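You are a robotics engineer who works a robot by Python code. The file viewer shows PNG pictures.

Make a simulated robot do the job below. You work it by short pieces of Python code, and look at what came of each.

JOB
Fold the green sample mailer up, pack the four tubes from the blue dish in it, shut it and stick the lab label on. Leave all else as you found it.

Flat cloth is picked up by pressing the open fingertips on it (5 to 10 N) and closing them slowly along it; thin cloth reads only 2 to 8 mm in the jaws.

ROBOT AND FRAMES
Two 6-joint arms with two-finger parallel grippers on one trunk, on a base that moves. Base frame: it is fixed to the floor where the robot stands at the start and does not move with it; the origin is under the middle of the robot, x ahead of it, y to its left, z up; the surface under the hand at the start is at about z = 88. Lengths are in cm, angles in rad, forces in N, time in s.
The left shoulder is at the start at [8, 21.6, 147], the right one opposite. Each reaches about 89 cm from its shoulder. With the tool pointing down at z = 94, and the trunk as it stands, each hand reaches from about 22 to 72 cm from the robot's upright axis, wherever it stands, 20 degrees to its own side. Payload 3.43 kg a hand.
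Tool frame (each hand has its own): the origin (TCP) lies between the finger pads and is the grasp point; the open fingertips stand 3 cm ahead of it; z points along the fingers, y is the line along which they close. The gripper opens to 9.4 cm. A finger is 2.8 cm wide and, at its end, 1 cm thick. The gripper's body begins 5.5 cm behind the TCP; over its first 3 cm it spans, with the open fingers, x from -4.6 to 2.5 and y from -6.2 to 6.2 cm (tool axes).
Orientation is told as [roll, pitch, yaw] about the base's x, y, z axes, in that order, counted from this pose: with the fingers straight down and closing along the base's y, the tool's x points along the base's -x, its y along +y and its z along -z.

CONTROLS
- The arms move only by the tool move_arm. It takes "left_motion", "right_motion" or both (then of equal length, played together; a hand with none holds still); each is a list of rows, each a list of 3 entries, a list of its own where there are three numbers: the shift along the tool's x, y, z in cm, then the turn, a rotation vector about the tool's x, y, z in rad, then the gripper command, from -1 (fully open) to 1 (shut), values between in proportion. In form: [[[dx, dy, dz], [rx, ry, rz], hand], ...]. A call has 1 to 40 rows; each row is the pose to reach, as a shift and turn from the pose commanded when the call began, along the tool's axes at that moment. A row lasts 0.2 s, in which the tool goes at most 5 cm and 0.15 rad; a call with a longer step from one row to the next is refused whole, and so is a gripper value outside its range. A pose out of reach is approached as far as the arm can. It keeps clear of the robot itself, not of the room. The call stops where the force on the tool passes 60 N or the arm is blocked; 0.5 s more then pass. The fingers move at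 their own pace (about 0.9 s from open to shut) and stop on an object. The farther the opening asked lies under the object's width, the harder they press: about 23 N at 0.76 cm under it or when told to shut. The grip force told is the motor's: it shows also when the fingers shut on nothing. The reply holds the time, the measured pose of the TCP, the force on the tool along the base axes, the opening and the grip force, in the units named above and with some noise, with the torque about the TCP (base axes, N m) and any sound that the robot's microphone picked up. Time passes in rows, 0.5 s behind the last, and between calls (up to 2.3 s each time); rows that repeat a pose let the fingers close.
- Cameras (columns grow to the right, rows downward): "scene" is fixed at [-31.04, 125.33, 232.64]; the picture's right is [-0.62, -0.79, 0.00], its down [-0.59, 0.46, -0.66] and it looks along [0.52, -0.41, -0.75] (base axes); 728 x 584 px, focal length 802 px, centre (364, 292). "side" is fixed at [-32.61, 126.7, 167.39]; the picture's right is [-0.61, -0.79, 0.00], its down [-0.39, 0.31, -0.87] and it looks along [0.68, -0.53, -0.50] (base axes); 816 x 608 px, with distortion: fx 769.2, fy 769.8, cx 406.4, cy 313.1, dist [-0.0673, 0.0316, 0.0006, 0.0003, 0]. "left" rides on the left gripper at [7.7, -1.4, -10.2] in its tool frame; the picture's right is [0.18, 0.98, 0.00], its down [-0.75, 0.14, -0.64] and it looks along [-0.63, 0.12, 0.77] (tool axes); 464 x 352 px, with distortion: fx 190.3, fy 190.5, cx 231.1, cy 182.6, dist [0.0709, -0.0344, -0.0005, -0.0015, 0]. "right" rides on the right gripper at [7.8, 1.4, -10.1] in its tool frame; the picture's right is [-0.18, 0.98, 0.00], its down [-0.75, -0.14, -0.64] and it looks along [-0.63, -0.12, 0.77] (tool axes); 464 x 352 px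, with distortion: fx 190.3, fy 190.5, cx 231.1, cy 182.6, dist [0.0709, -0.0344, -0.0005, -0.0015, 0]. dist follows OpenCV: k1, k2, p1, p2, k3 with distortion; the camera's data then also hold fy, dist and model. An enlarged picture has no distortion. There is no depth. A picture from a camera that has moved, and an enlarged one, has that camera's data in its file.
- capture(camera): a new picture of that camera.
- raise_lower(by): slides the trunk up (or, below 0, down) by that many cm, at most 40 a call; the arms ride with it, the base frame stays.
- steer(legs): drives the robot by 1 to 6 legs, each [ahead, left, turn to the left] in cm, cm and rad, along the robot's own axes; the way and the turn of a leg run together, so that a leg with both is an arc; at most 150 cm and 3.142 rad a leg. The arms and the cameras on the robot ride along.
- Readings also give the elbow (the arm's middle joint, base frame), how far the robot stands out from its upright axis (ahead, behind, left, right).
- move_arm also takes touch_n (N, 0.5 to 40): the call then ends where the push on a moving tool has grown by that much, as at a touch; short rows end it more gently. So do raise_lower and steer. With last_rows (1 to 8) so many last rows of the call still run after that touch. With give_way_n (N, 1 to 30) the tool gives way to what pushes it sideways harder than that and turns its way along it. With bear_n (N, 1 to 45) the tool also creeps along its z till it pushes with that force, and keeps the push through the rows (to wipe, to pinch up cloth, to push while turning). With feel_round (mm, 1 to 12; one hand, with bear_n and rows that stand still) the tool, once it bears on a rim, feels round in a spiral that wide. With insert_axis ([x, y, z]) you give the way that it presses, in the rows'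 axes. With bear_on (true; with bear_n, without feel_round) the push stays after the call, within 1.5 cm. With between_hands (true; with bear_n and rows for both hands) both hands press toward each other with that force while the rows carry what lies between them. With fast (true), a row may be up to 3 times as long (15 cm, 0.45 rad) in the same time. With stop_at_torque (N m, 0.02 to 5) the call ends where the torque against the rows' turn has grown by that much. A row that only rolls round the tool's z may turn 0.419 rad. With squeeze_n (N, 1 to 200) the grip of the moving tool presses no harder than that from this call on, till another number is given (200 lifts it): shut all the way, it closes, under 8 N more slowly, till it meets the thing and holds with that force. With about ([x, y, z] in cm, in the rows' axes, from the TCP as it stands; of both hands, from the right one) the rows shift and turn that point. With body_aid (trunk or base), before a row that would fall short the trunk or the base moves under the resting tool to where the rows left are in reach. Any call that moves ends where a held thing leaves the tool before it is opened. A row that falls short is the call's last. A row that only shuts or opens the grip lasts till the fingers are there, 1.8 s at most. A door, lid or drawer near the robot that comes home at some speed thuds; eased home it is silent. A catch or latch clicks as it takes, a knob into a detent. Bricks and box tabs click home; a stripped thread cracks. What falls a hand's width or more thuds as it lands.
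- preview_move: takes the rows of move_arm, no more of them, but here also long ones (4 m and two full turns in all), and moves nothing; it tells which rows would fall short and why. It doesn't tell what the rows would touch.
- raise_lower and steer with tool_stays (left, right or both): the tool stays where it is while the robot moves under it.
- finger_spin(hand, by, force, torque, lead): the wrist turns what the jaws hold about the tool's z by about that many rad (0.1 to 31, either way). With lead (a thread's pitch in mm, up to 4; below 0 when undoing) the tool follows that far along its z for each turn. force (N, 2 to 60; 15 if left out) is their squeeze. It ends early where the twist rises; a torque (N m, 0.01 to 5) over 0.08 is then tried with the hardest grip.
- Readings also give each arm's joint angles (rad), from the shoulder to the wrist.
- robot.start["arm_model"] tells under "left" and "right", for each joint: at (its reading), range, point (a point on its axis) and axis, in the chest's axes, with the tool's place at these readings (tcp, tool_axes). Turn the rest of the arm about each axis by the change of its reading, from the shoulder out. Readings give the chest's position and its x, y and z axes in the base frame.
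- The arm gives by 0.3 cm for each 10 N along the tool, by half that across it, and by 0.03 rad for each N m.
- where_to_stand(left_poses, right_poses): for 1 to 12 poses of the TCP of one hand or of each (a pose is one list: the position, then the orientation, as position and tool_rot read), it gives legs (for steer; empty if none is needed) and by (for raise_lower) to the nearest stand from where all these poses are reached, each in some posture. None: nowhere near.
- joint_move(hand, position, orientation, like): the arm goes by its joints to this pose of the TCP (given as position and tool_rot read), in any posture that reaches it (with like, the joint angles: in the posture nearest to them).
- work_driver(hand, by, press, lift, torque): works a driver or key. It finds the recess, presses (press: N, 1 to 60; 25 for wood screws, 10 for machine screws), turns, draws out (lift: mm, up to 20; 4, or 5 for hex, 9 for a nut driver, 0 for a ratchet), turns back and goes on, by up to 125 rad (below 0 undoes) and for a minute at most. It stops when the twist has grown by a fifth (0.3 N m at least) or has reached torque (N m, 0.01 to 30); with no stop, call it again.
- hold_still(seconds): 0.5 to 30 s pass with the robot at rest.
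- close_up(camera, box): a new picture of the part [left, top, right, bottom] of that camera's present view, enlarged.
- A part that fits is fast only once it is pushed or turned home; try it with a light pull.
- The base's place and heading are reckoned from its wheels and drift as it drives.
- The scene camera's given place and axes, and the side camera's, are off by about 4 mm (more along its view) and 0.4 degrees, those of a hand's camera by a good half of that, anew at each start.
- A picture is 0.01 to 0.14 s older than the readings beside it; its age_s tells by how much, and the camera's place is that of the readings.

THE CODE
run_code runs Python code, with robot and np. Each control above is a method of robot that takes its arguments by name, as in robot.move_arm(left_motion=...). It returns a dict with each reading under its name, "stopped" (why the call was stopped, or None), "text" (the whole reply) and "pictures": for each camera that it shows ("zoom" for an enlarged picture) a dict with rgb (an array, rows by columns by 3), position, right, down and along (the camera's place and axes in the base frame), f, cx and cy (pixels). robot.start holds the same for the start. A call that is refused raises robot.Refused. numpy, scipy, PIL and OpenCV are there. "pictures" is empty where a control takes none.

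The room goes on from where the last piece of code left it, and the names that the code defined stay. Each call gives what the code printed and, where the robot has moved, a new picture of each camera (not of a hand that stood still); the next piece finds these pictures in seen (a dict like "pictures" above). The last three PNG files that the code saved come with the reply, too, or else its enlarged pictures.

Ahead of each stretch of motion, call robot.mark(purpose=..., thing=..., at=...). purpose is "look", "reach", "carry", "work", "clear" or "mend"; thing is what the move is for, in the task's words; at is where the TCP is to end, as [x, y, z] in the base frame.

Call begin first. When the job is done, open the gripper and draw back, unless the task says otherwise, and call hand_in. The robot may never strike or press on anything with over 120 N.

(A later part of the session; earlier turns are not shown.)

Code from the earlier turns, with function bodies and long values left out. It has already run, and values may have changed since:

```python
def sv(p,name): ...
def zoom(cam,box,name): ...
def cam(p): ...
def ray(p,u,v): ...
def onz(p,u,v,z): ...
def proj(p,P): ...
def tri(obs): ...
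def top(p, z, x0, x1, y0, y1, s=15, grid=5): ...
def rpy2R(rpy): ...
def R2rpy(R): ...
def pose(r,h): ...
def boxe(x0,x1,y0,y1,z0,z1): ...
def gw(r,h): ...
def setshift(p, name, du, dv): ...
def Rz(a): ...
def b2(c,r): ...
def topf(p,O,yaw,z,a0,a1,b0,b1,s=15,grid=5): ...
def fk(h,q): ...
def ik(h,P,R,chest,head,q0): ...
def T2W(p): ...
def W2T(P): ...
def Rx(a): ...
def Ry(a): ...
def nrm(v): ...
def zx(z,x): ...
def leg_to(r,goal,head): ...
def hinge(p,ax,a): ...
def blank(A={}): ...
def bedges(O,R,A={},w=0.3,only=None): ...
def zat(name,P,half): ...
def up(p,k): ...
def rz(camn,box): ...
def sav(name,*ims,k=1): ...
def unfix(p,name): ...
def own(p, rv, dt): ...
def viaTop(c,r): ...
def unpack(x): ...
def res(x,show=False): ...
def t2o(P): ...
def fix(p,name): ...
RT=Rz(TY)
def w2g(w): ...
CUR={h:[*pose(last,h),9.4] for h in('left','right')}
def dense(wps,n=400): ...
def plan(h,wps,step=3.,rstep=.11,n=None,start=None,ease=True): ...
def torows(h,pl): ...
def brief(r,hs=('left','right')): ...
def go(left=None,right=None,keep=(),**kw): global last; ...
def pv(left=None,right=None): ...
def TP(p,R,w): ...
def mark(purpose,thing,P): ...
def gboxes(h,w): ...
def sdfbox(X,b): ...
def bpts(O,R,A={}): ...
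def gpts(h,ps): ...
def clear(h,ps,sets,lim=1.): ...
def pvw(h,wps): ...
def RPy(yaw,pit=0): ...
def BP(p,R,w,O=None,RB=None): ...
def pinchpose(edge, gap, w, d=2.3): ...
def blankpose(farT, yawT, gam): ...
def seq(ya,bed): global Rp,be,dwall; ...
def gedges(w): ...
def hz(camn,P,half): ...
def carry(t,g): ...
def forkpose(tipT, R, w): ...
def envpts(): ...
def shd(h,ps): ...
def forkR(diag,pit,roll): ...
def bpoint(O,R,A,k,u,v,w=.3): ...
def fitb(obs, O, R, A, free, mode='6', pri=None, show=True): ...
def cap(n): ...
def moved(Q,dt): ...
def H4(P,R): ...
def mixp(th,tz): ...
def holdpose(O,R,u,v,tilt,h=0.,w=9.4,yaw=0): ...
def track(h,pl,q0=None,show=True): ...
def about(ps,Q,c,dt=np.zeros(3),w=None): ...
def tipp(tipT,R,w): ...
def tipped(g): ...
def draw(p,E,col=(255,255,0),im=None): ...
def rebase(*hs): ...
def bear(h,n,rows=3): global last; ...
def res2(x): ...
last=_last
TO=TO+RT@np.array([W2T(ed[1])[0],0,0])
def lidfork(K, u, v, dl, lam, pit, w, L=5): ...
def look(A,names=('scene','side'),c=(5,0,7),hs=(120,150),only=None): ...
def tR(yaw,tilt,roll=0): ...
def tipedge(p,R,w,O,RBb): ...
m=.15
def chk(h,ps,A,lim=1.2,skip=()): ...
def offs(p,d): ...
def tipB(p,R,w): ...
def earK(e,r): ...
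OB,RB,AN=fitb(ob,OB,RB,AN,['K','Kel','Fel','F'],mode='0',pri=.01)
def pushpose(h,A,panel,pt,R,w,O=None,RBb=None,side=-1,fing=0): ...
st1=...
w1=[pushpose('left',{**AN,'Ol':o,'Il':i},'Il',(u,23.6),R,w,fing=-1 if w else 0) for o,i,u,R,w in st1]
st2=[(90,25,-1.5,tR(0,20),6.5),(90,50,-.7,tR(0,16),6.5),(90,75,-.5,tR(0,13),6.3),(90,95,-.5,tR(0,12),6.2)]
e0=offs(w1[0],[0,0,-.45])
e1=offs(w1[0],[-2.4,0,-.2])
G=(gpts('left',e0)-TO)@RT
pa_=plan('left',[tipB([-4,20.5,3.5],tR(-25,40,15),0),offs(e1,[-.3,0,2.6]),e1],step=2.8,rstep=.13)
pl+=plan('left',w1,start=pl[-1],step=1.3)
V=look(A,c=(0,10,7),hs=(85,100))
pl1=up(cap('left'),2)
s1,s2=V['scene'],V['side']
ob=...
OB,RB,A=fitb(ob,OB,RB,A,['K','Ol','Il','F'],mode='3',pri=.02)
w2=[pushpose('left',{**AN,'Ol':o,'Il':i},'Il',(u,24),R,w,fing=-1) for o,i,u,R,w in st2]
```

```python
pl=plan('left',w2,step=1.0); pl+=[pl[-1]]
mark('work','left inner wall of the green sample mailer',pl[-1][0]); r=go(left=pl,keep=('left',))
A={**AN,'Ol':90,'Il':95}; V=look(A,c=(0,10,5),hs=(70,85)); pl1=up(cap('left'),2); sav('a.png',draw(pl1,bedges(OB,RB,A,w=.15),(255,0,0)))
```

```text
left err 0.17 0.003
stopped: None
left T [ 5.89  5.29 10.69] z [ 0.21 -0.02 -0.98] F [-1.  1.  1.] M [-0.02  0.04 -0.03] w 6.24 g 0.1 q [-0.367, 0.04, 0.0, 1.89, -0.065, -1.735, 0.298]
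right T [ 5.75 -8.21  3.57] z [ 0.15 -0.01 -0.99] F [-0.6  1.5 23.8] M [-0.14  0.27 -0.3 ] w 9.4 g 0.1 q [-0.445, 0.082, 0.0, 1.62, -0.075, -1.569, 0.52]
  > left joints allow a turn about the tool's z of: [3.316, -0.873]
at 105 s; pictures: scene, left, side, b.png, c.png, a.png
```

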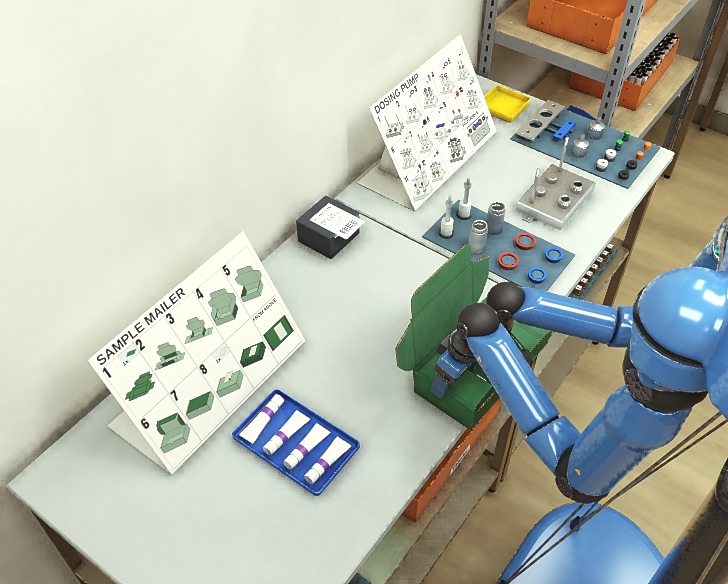

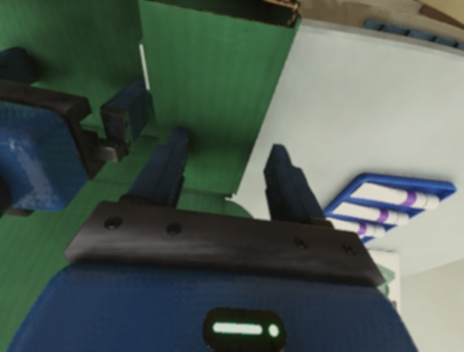

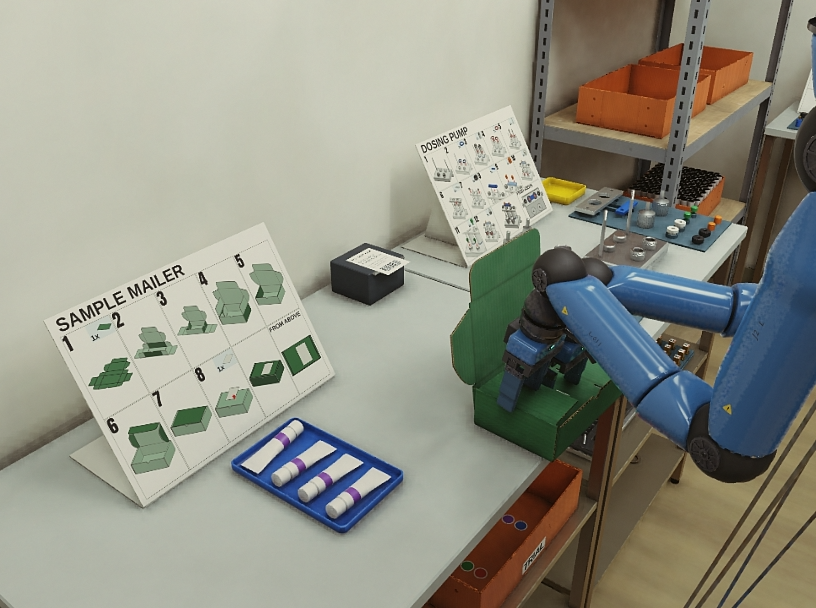

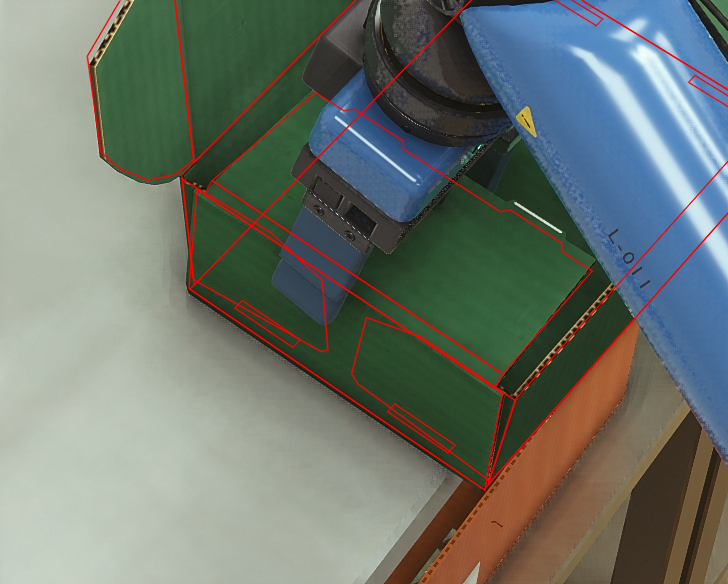

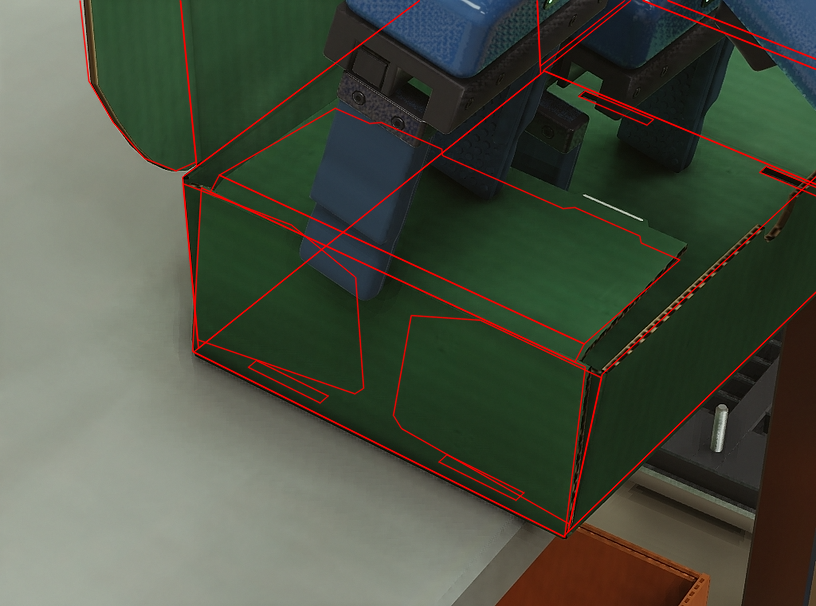

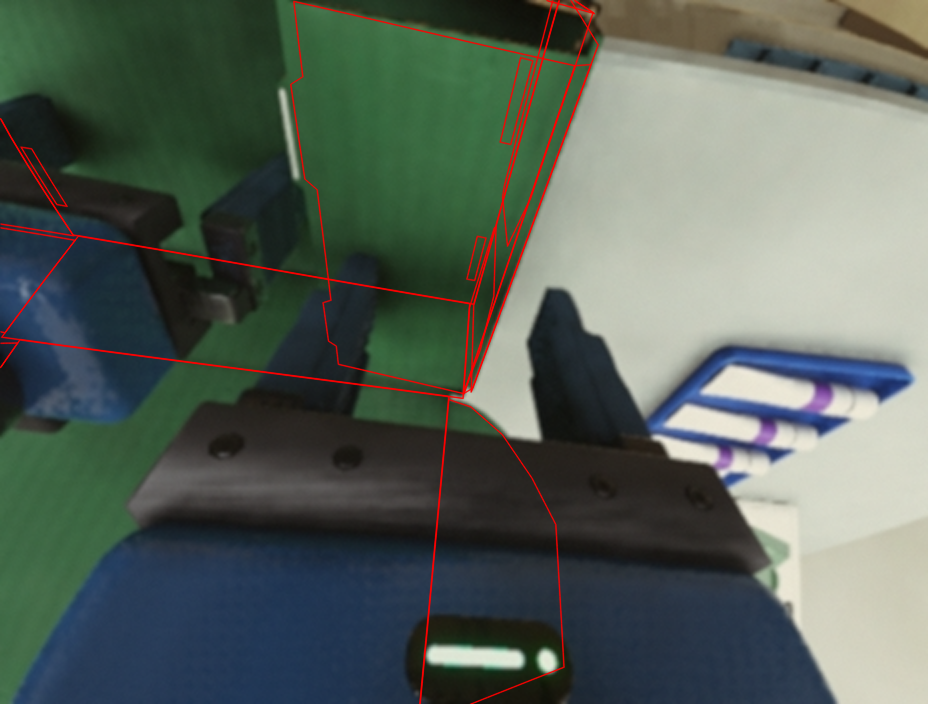

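```python
rebase('left')
def straddle(s,vin,vout,h,tilt,u=0.3):
    R=tR(0,tilt); w=vout-vin
    return (OB+RB@(np.array([u,s*(vin+vout)/2,h])-R@np.array([1.35,0,3])+[-1.35,0,0]),RB@R,w)
P,R,w=CUR['left']; print((RB.T@(P+R@np.array([1.35,0,3])-OB)).round(2))
w3=[straddle(1,6.9,12.55,5.0,11),straddle(1,7.8,12.3,3.4,9),straddle(1,9.2,12.15,2.4,7),straddle(1,10.3,12.05,2.0,6),straddle(1,10.8,11.75,1.9,6)]
for i,p in zip((120,140,160,175,180),w3): print(chk('left',p,{**AN,'Ol':90,'Il':i}))
pl=plan('left',w3[:4],step=.8); pl+=[w3[4]]*3
mark('work','left inner wall of the green sample mailer',pl[-1][0]); r=go(left=pl,keep=('left',))
A={**AN,'Ol':90,'Il':180}; V=look(A,c=(0,10,5),hs=(70,85)); pl1=up(cap('right'),2); sav('a.png',pl1,up(cap('left'),2))
```

```text
[-0.68  9.78  7.48]
['Kel/tipP:1.1', 'Fel/tipP:1.1', 'Ol/tipP:0.8', 'Sl/tipP:0.8', 'Il/tipM:-0.1']
['Kel/tipP:0.8', 'Fel/tipP:0.8', 'Ol/finP:0.5', 'Sl/finP:0.6', 'Il/tipM:-0.0']
['Kel/tipP:0.7', 'Fel/finP:0.7', 'Ol/finP:0.4', 'Sl/finP:0.4', 'Il/tipM:-0.0']
['Kel/tipP:0.6', 'Fel/finP:0.6', 'Ol/finP:0.3', 'Sl/finP:0.3', 'Il/tipM:0.1']
['Kel/finP:0.3', 'Fel/finP:0.3', 'Ol/finP:-0.0', 'Sl/finM:-0.0', 'Il/tipM:-0.0']
left err 0.78 0.012
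stopped: None
left T [5.96 6.79 5.81] z [ 0.11 -0.02 -0.99] F [-1.5  2.6 18. ] M [-0.17  0.1  -0.02] w 1.45 g 13.7 q [-0.305, 0.061, 0.0, 1.721, -0.014, -1.677, 0.251]
right T [ 5.71 -8.21  3.57] z [ 0.16 -0.02 -0.99] F [ 1.9  0.3 22.1] M [-0.14  0.12 -0.16] w 9.4 g 0.0 q [-0.445, 0.082, 0.0, 1.618, -0.077, -1.564, 0.517]
  > left joints allow a turn about the tool's z of: [3.142, -2.618]
at 109 s; pictures: scene, left, side, b.png, c.png, a.png
```

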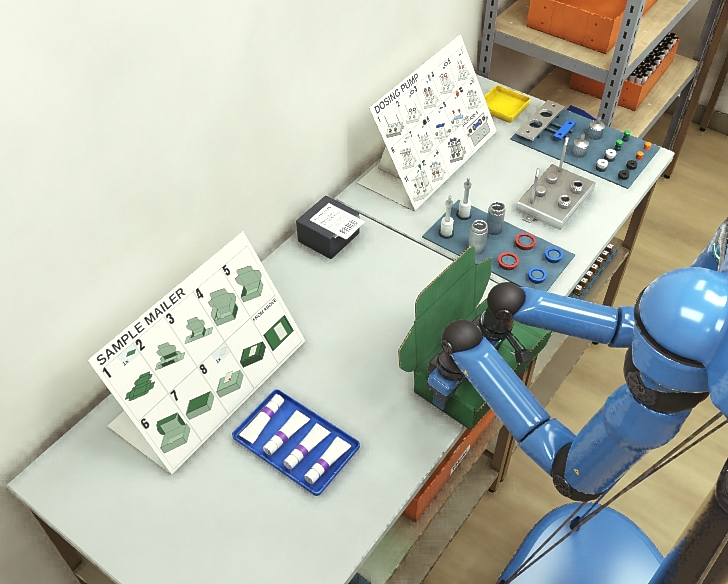

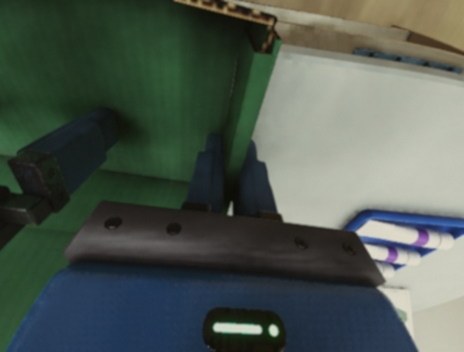

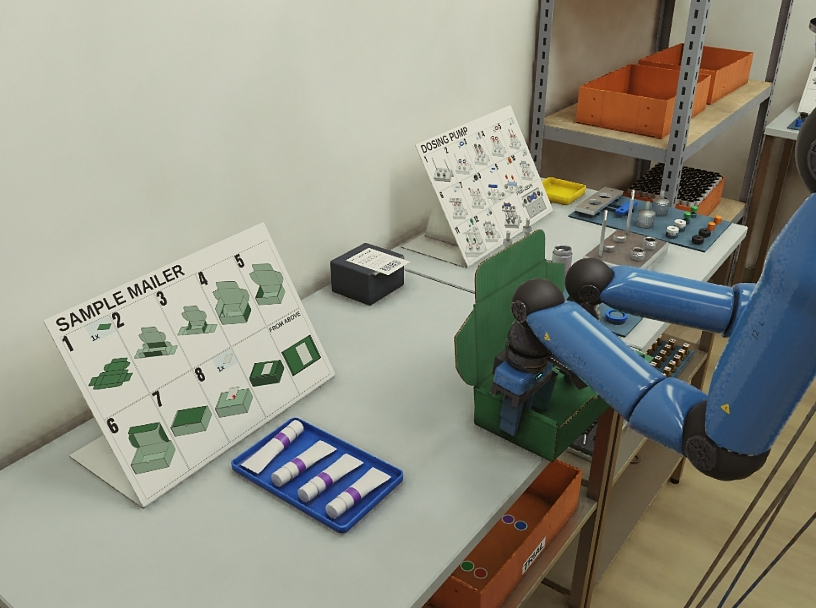

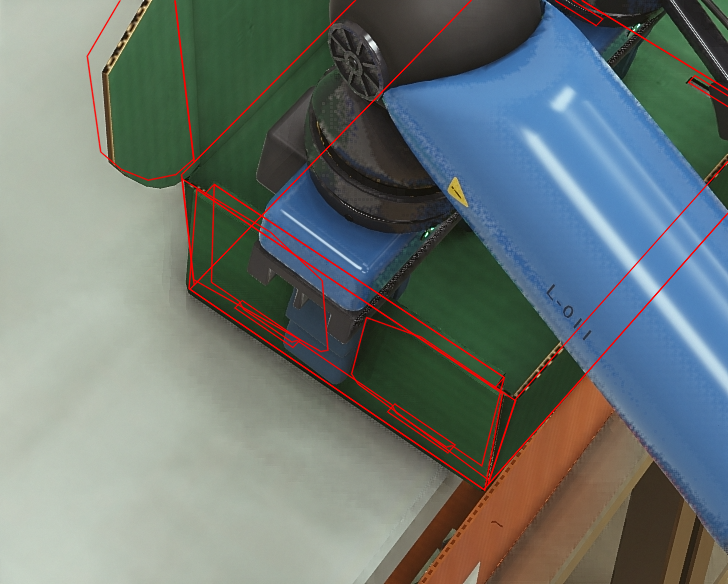

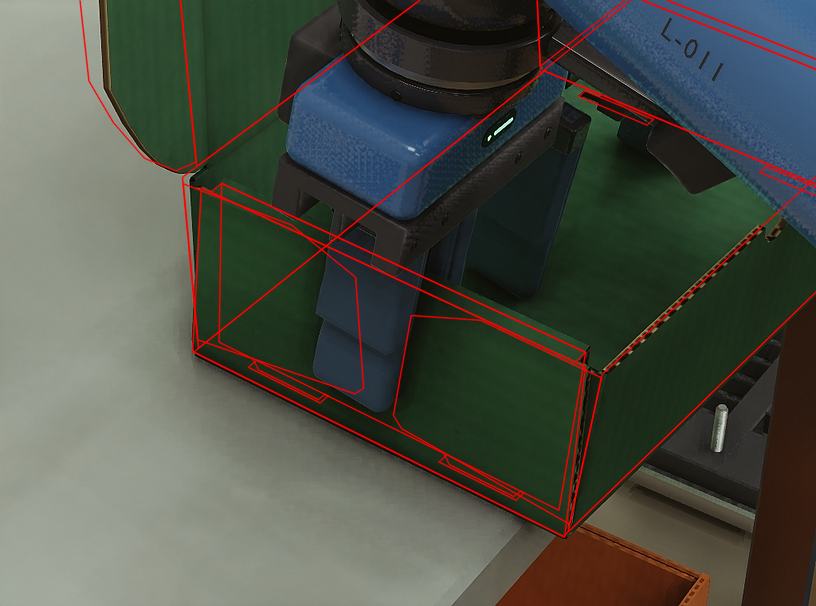

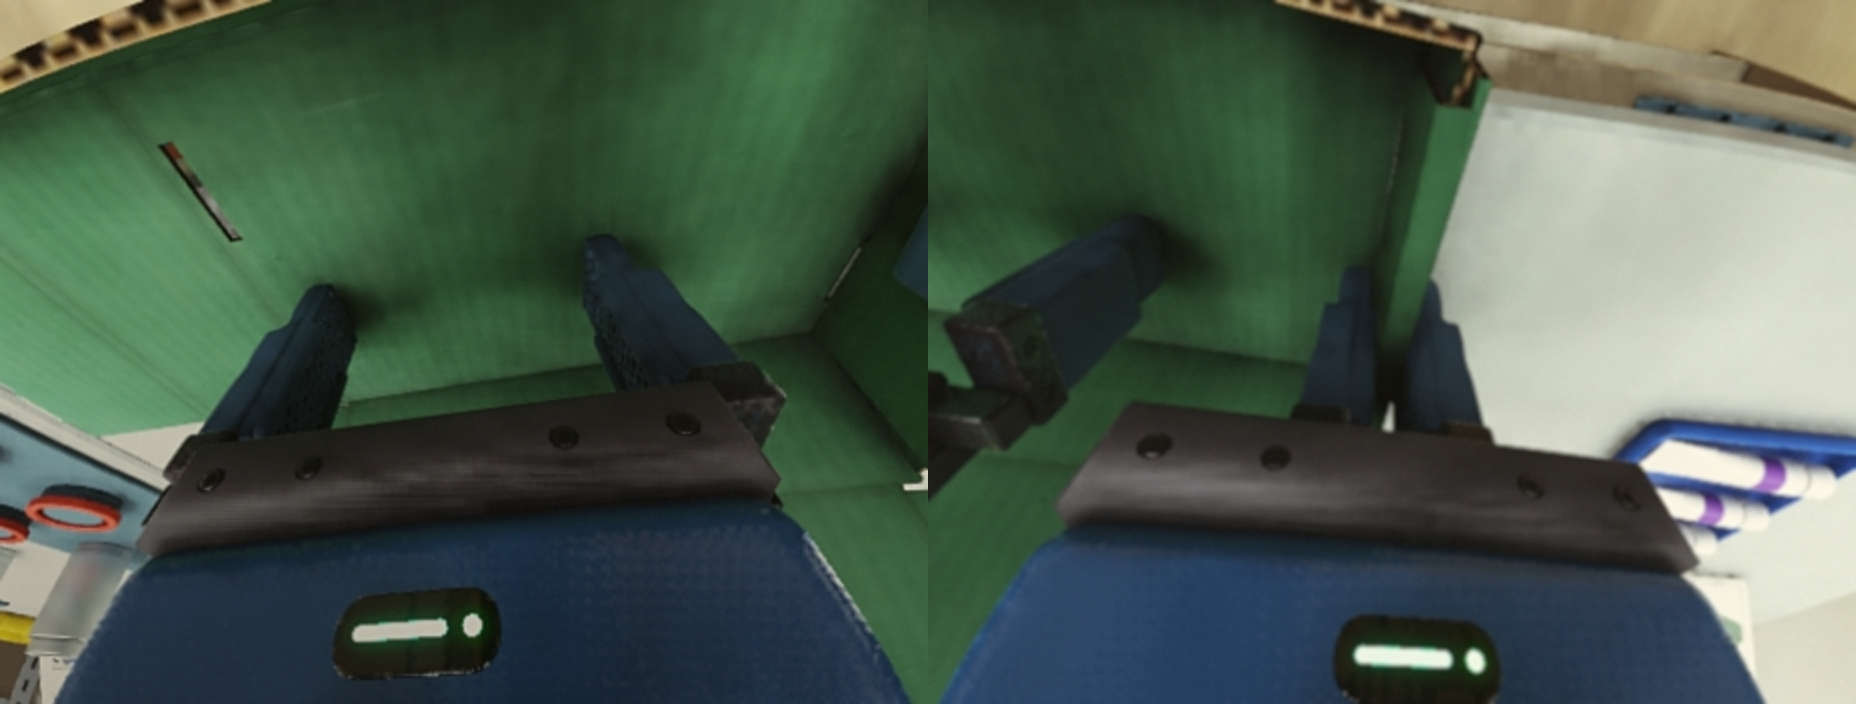

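```python
print(last['text']); print([k for k in last.keys()])
pa=up(hz('right',OB+RB@np.array([3.9,10.9,.3]),32),2); pb=up(hz('left',OB+RB@np.array([-3.9,10.9,.3]),50),2)
sav('a.png',pa); sav('b.png',pb); sav('c.png',draw(pa,bedges(OB,RB,A,w=0,only=['Il']),(255,0,0)))
```

```text
clock: 107.6
left_position: [33.59, 53.51, 93.74]
left_tool_rot: [-0.012, -0.107, 0.206]
left_ft_force: [-2.1, 2.1, 18.0]
left_mean force: [-3.69, 2.0, 25.77]
left_torque: [-0.19, 0.05, -0.02]
left_width: 1.45
left_grip_force: 13.7
left_joint angles: [-0.305, 0.061, 0.0, 1.721, -0.014, -1.677, 0.251]
left_elbow: [-0.25, 54.81, 111.02]
right_position: [37.37, 39.0, 91.5]
right_tool_rot: [-0.001, -0.161, 0.181]
right_ft_force: [1.7, 0.8, 22.1]
right_mean force: [2.36, 0.83, 26.6]
right_still pressing with: 24
right_torque: [-0.17, 0.08, -0.16]
right_width: 9.4
right_grip_force: 0.0
right_joint angles: [-0.445, 0.082, 0.0, 1.618, -0.077, -1.564, 0.517]
right_elbow: [10.09, 17.47, 111.08]
left joints allow a turn about the tool's z of: [3.142, -2.618]
trunk travel left (down, up): [-80.1, 3.9]
robot x, y, heading: [-8.25, 32.35, 0.26]
stands out: [49.8, 37.2, 36.2, 32.3]
chest position: [-8.69, 32.15, 147.07]
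chest axes: [[0.967, 0.2546, 0.0037], [-0.2546, 0.967, -0.0004], [-0.0037, -0.0005, 1.0]]
['stopped', 'text', 'clock', 'left_position', 'left_tool_rot', 'left_ft_force', 'left_mean force', 'left_torque', 'left_width', 'left_grip_force', 'left_joint angles', 'left_elbow', 'right_position', 'right_tool_rot', 'right_ft_force', 'right_mean force', 'right_still pressing with', 'right_torque', 'right_width', 'right_grip_force', 'right_joint angles', 'right_elbow', "left joints allow a turn about the tool's z of", 'trunk travel left (down, up)', 'robot x, y, heading', 'stands out', 'chest position', 'chest axes', 'pictures']
at 109 s; pictures: a.png, b.png, c.png
```

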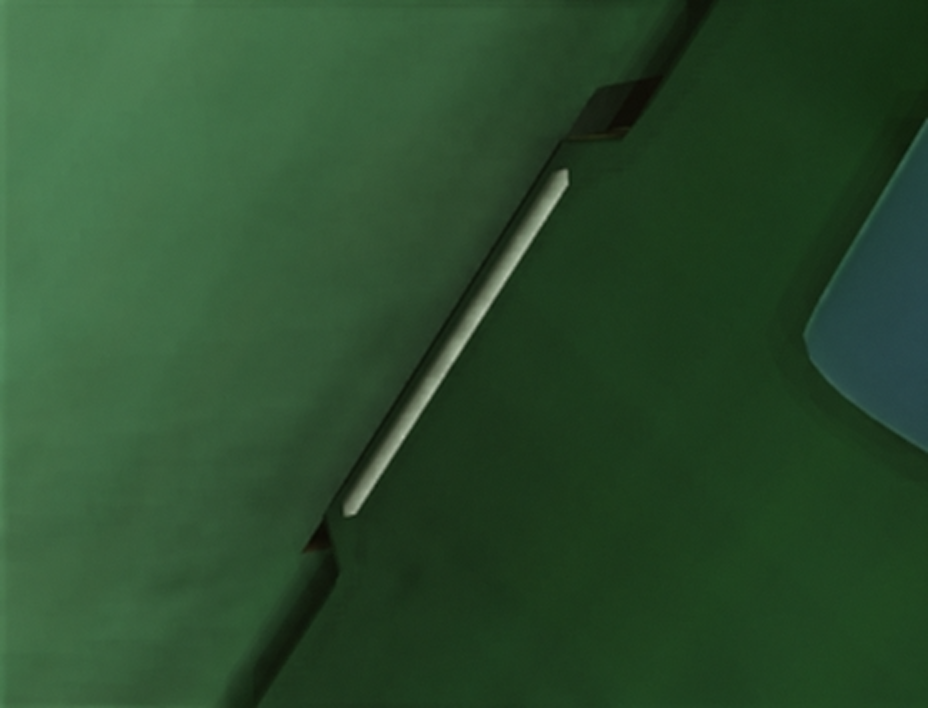

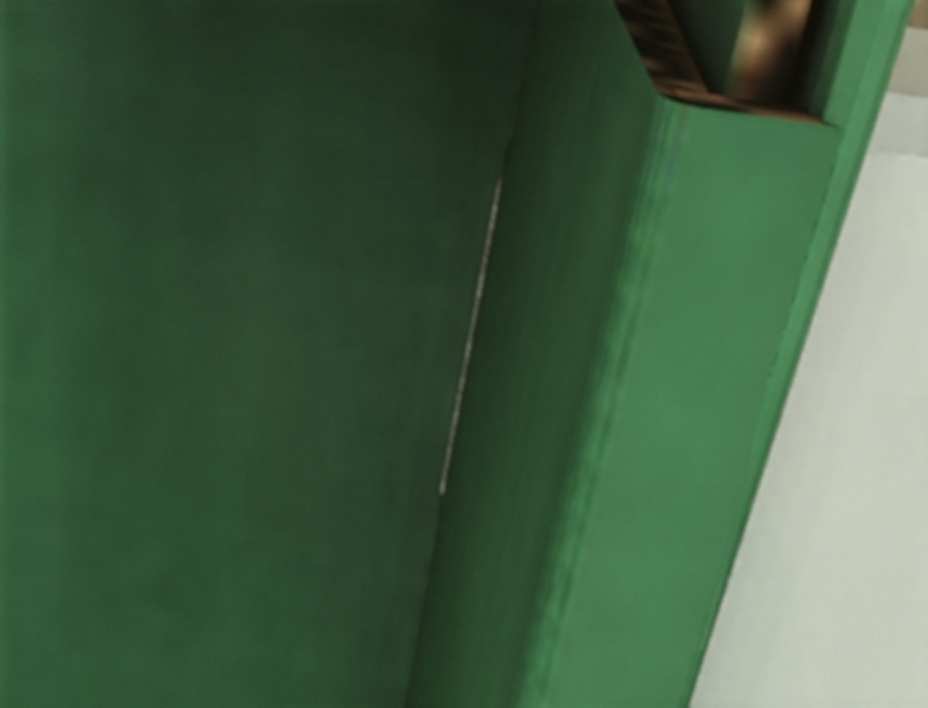

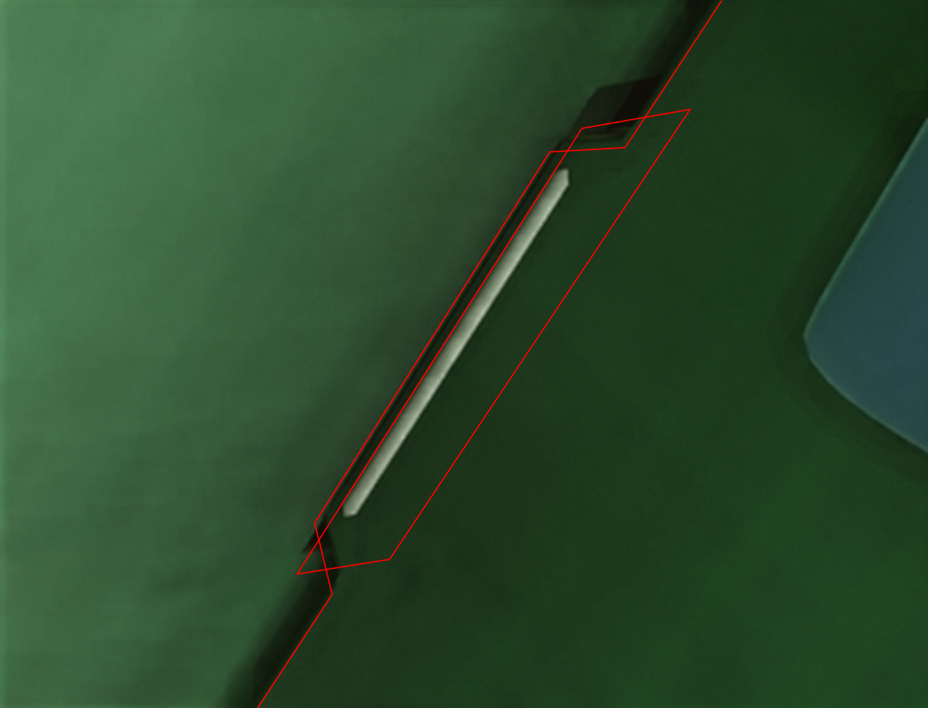

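```python
def brief(r,hs=('left','right')):
    print('stopped:',r['stopped'])
    for h in hs:
        P,R=pose(r,h); print(h,'T',W2T(P).round(2),'z',(RT.T@R[:,2]).round(2),'F',(RT.T@r[h+'_ft_force']).round(1),'M',(RT.T@r[h+'_torque']).round(2),'w',r[h+'_width'],'g',r[h+'_grip_force'],'q',r[h+'_joint angles'])
    known=('clock','trunk','robot x','stands','chest')+tuple(h+s for h in('left','right') for s in('_position','_tool_rot','_ft_force','_torque','_width','_grip_force','_joint angles','_elbow',' joints allow'))
    for l in r['text'].split('\n'):
        if not l.startswith(known): print('  >',l)
P,R,w=CUR['left']
r=go(left=[(P+[0,0,.2],R,0),(P+[0,0,.4],R,0),(P+[0,0,.4],R,0)],keep=('left',))
pa=up(hz('right',OB+RB@np.array([3.9,10.9,.3]),32),2); sav('a.png',pa)
```

```text
left err 0.36 0.006
stopped: None
left T [5.91 6.75 5.78] z [ 0.11 -0.01 -0.99] F [0.6 3.4 6.5] M [-0.06  0.02 -0.03] w 1.3 g 23.7 q [-0.312, 0.056, 0.0, 1.723, -0.028, -1.674, 0.257]
right T [ 5.72 -8.21  3.57] z [ 0.15 -0.01 -0.99] F [-0.4 -0.3 24.9] M [-0.19  0.21 -0.13] w 9.4 g 0.0 q [-0.445, 0.08, 0.0, 1.621, -0.073, -1.569, 0.515]
  > right_still pressing with: 24
at 109 s; pictures: scene, side, a.png
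```

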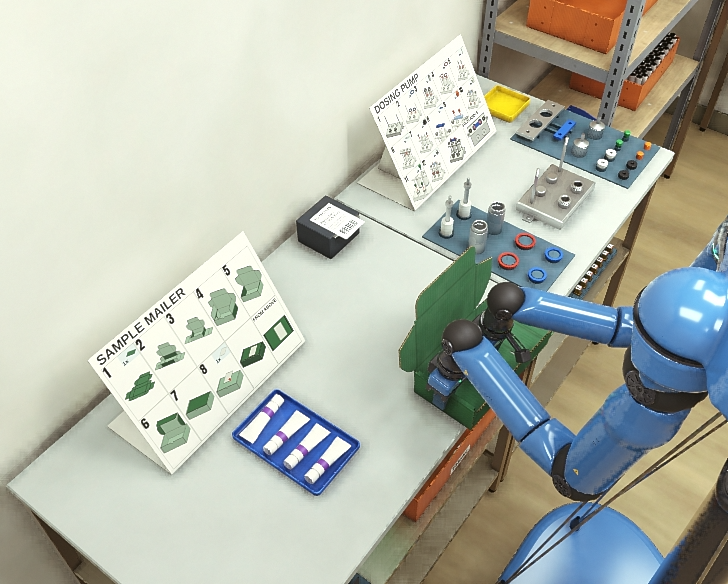

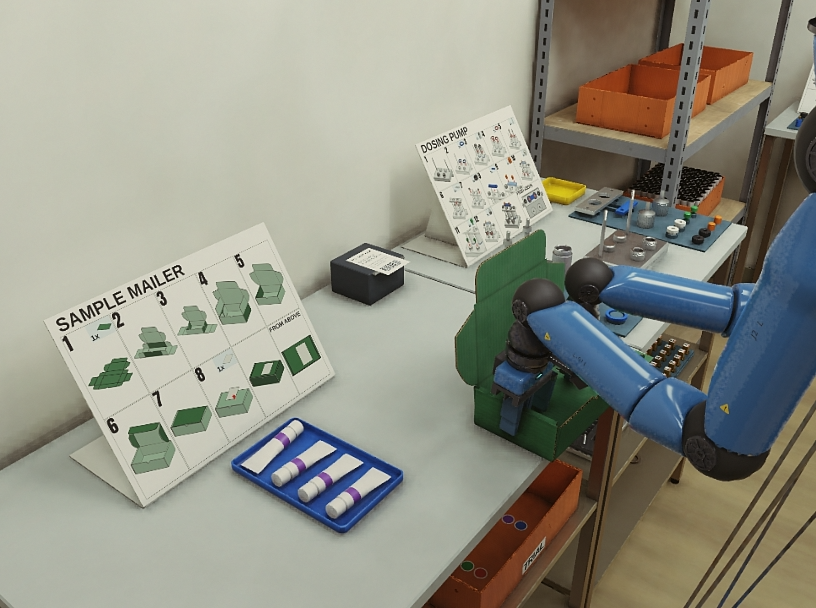

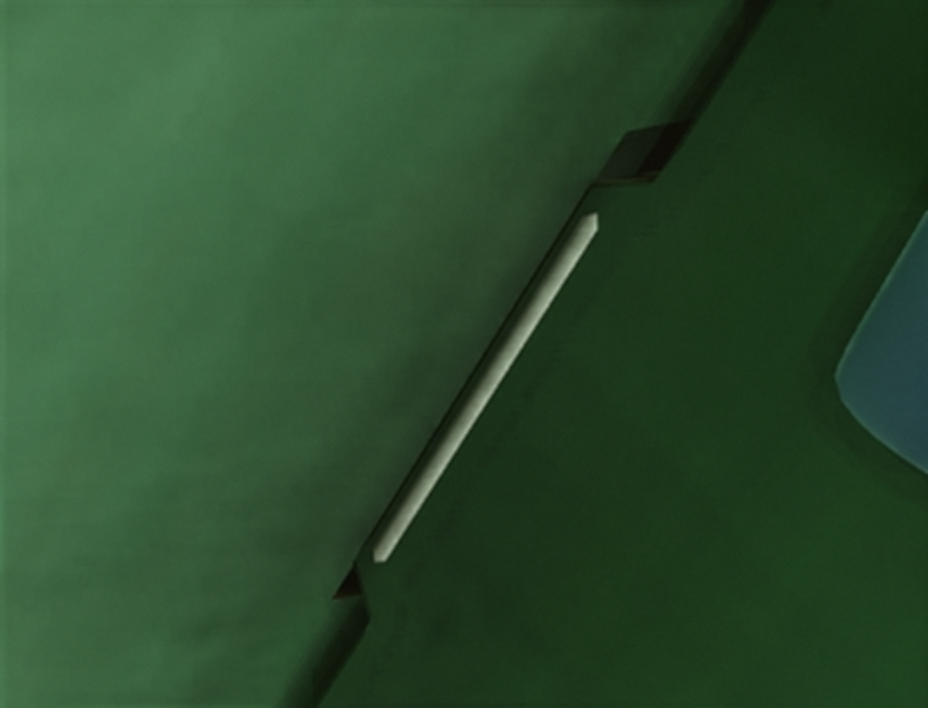

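```python
P,R,w=CUR['left']
mark('clear','left inner wall of the green sample mailer',P+[0,0,.2])
r=go(left=[(P+[0,0,.2],R,4.0)]*2)
pa=up(hz('right',OB+RB@np.array([3.9,10.9,.3]),50),2); sav('a.png',pa); sav('b.png',up(cap('left'),2))
```

```text
left err 0.14 0.004
stopped: None
left T [5.95 6.67 5.52] z [ 0.1  -0.01 -0.99] F [-0.5 -0.8 -0.5] M [-0.03  0.01 -0.02] w 4.05 g 1.1 q [-0.312, 0.059, 0.0, 1.716, -0.026, -1.679, 0.257]
right T [ 5.73 -8.21  3.57] z [ 0.15 -0.01 -0.99] F [-1.7  1.4 24.7] M [-0.12  0.29 -0.2 ] w 9.4 g 0.1 q [-0.445, 0.082, 0.0, 1.62, -0.073, -1.571, 0.517]
  > right_still pressing with: 24
at 110 s; pictures: scene, left, side, a.png, b.png
```

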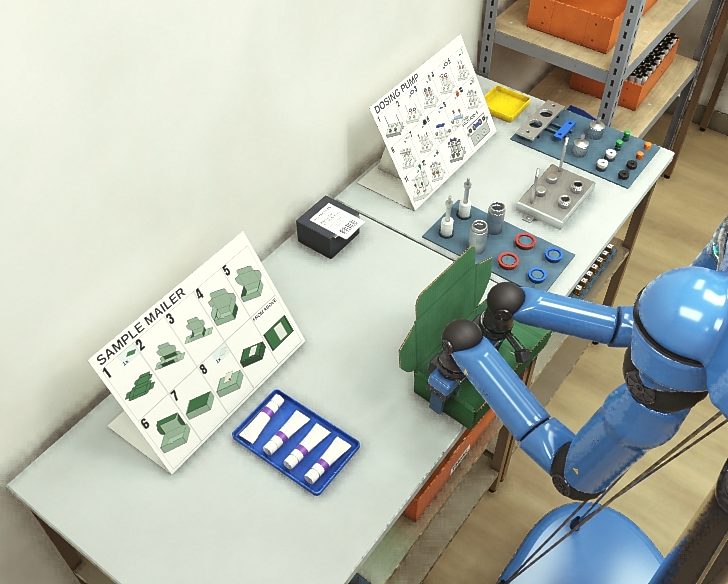

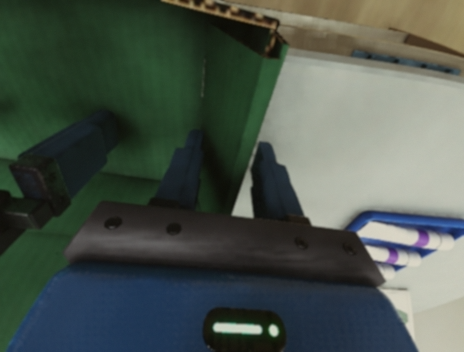

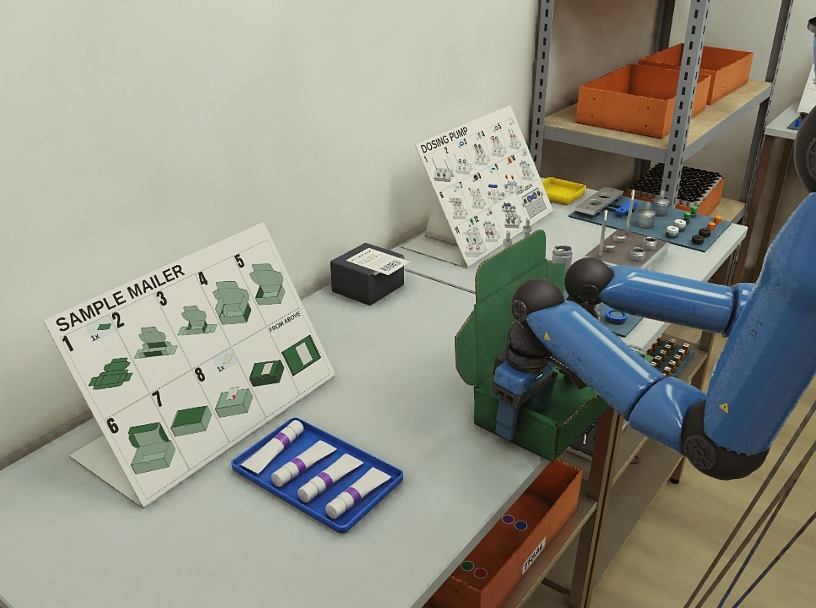

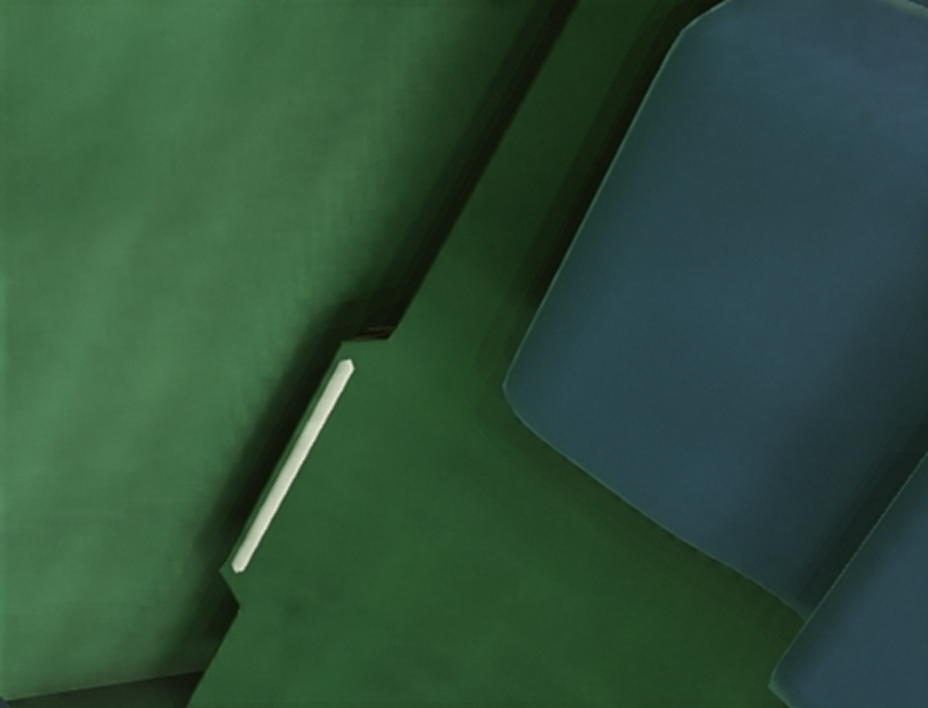

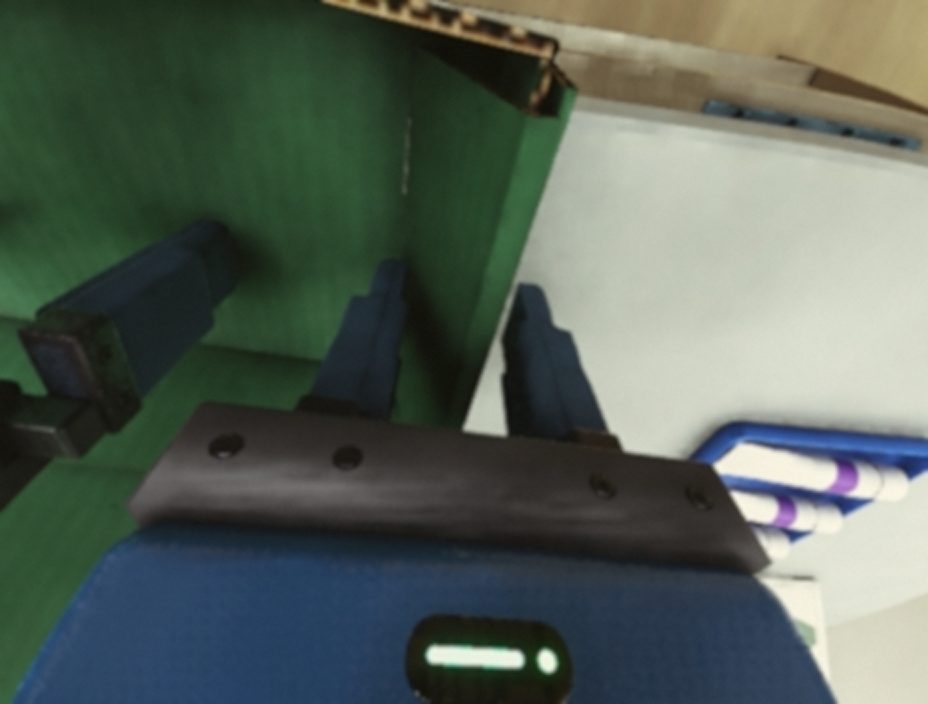

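```python
def onu(p,uu,vv,u0):
    C,d=ray(p,uu,vv); C=RB.T@(C-OB); d=RB.T@d; return (C+d*(u0-C[0])/d[0]).round(2)
for q in[(838,126),(820,118),(690,104),(662,95),(615,0)]: print(q,onu(pb,*q,-7.12))
pe=up(hz('left',OB+RB@np.array([-7.1,11.2,7.1]),40),2); A2={**AN,'Ol':90,'Il':165,'K':85.5}
sav('a.png',draw(pe,bedges(OB,RB,A2,w=0,only=['Il','Sl','Ol']),(255,0,0)))
sa=zat('side',OB+RB@np.array([-7,11.2,6]),25); sb=zat('side',OB+RB@np.array([7,11.2,6]),25)
sav('b.png',sa); sav('c.png',sb)
print(RB.T@(pa['position']-OB))
```

```text
(838, 126) [-7.12 11.8   6.59]
(820, 118) [-7.12 11.73  6.53]
(690, 104) [-7.12 11.17  6.79]
(662, 95) [-7.12 11.06  6.76]
(615, 0) [-7.12 10.95  5.23]
[-8.03819829 -2.03716583 12.69553847]
at 110 s; pictures: a.png, b.png, c.png
```

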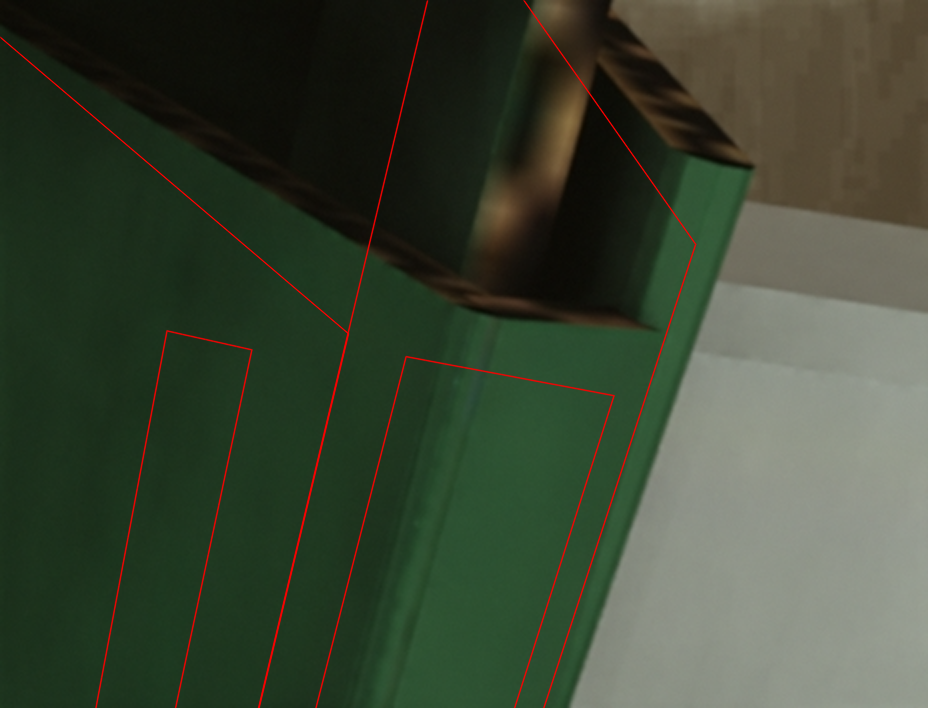

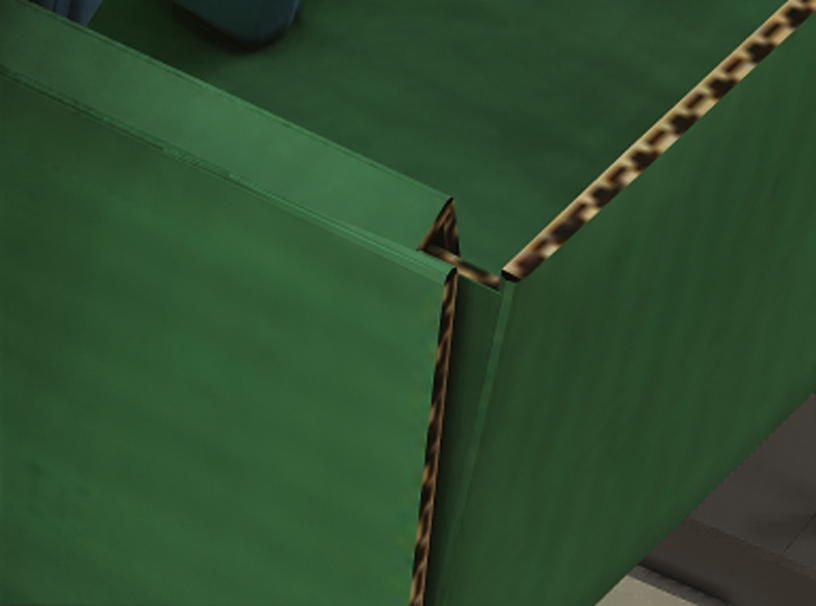

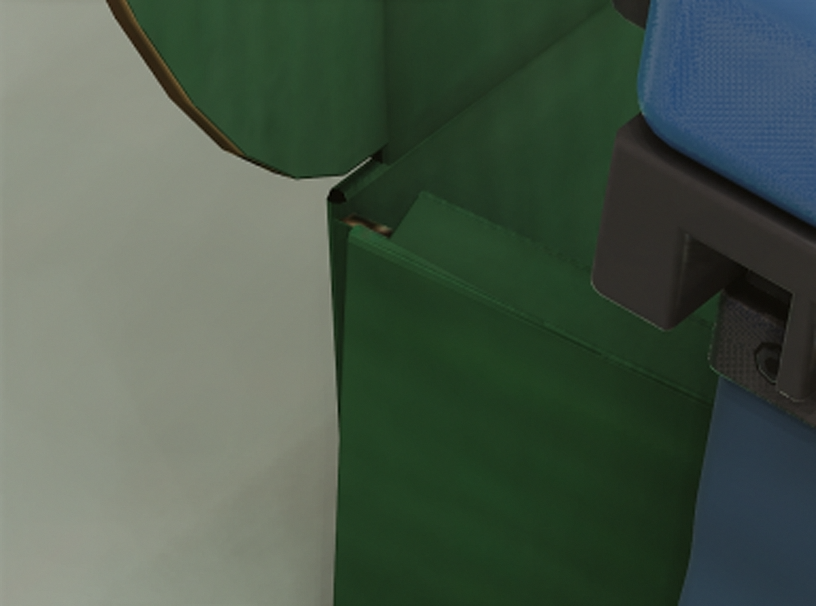

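```python
rebase('left'); P,R,w=CUR['left']
P=P+RB@np.array([0,.1,0])
pl=[(P+[0,0,.6],R,2.0),(P+[0,0,.6],R,0),(P+[0,0,.6],R,0),(P+[0,0,.6],R,0)]+[(P+[0,0,.6-.3*i],R,0) for i in range(1,8)]
mark('work','left inner wall of the green sample mailer',pl[-1][0]); r=go(left=pl,keep=('left',))
pa=up(hz('right',OB+RB@np.array([3.9,10.9,.3]),32),2); sav('a.png',pa)
sa=zat('side',OB+RB@np.array([-7,11.2,6]),25); sav('b.png',sa)
```

```text
left err 1.54 0.014
stopped: None
left T [6.   6.82 5.56] z [ 0.12 -0.01 -0.99] F [-3.7  4.8 28.2] M [ 0.06  0.   -0.04] w 1.33 g 22.8 q [-0.311, 0.059, 0.0, 1.709, -0.03, -1.66, 0.253]
right T [ 5.7  -8.2   3.58] z [ 0.16 -0.01 -0.99] F [ 3.5 -0.1 23.5] M [-0.19  0.1  -0.12] w 9.4 g 0.1 q [-0.445, 0.082, 0.0, 1.616, -0.077, -1.56, 0.517]
  > right_still pressing with: 24
at 113 s; pictures: scene, left, side, a.png, b.png
```

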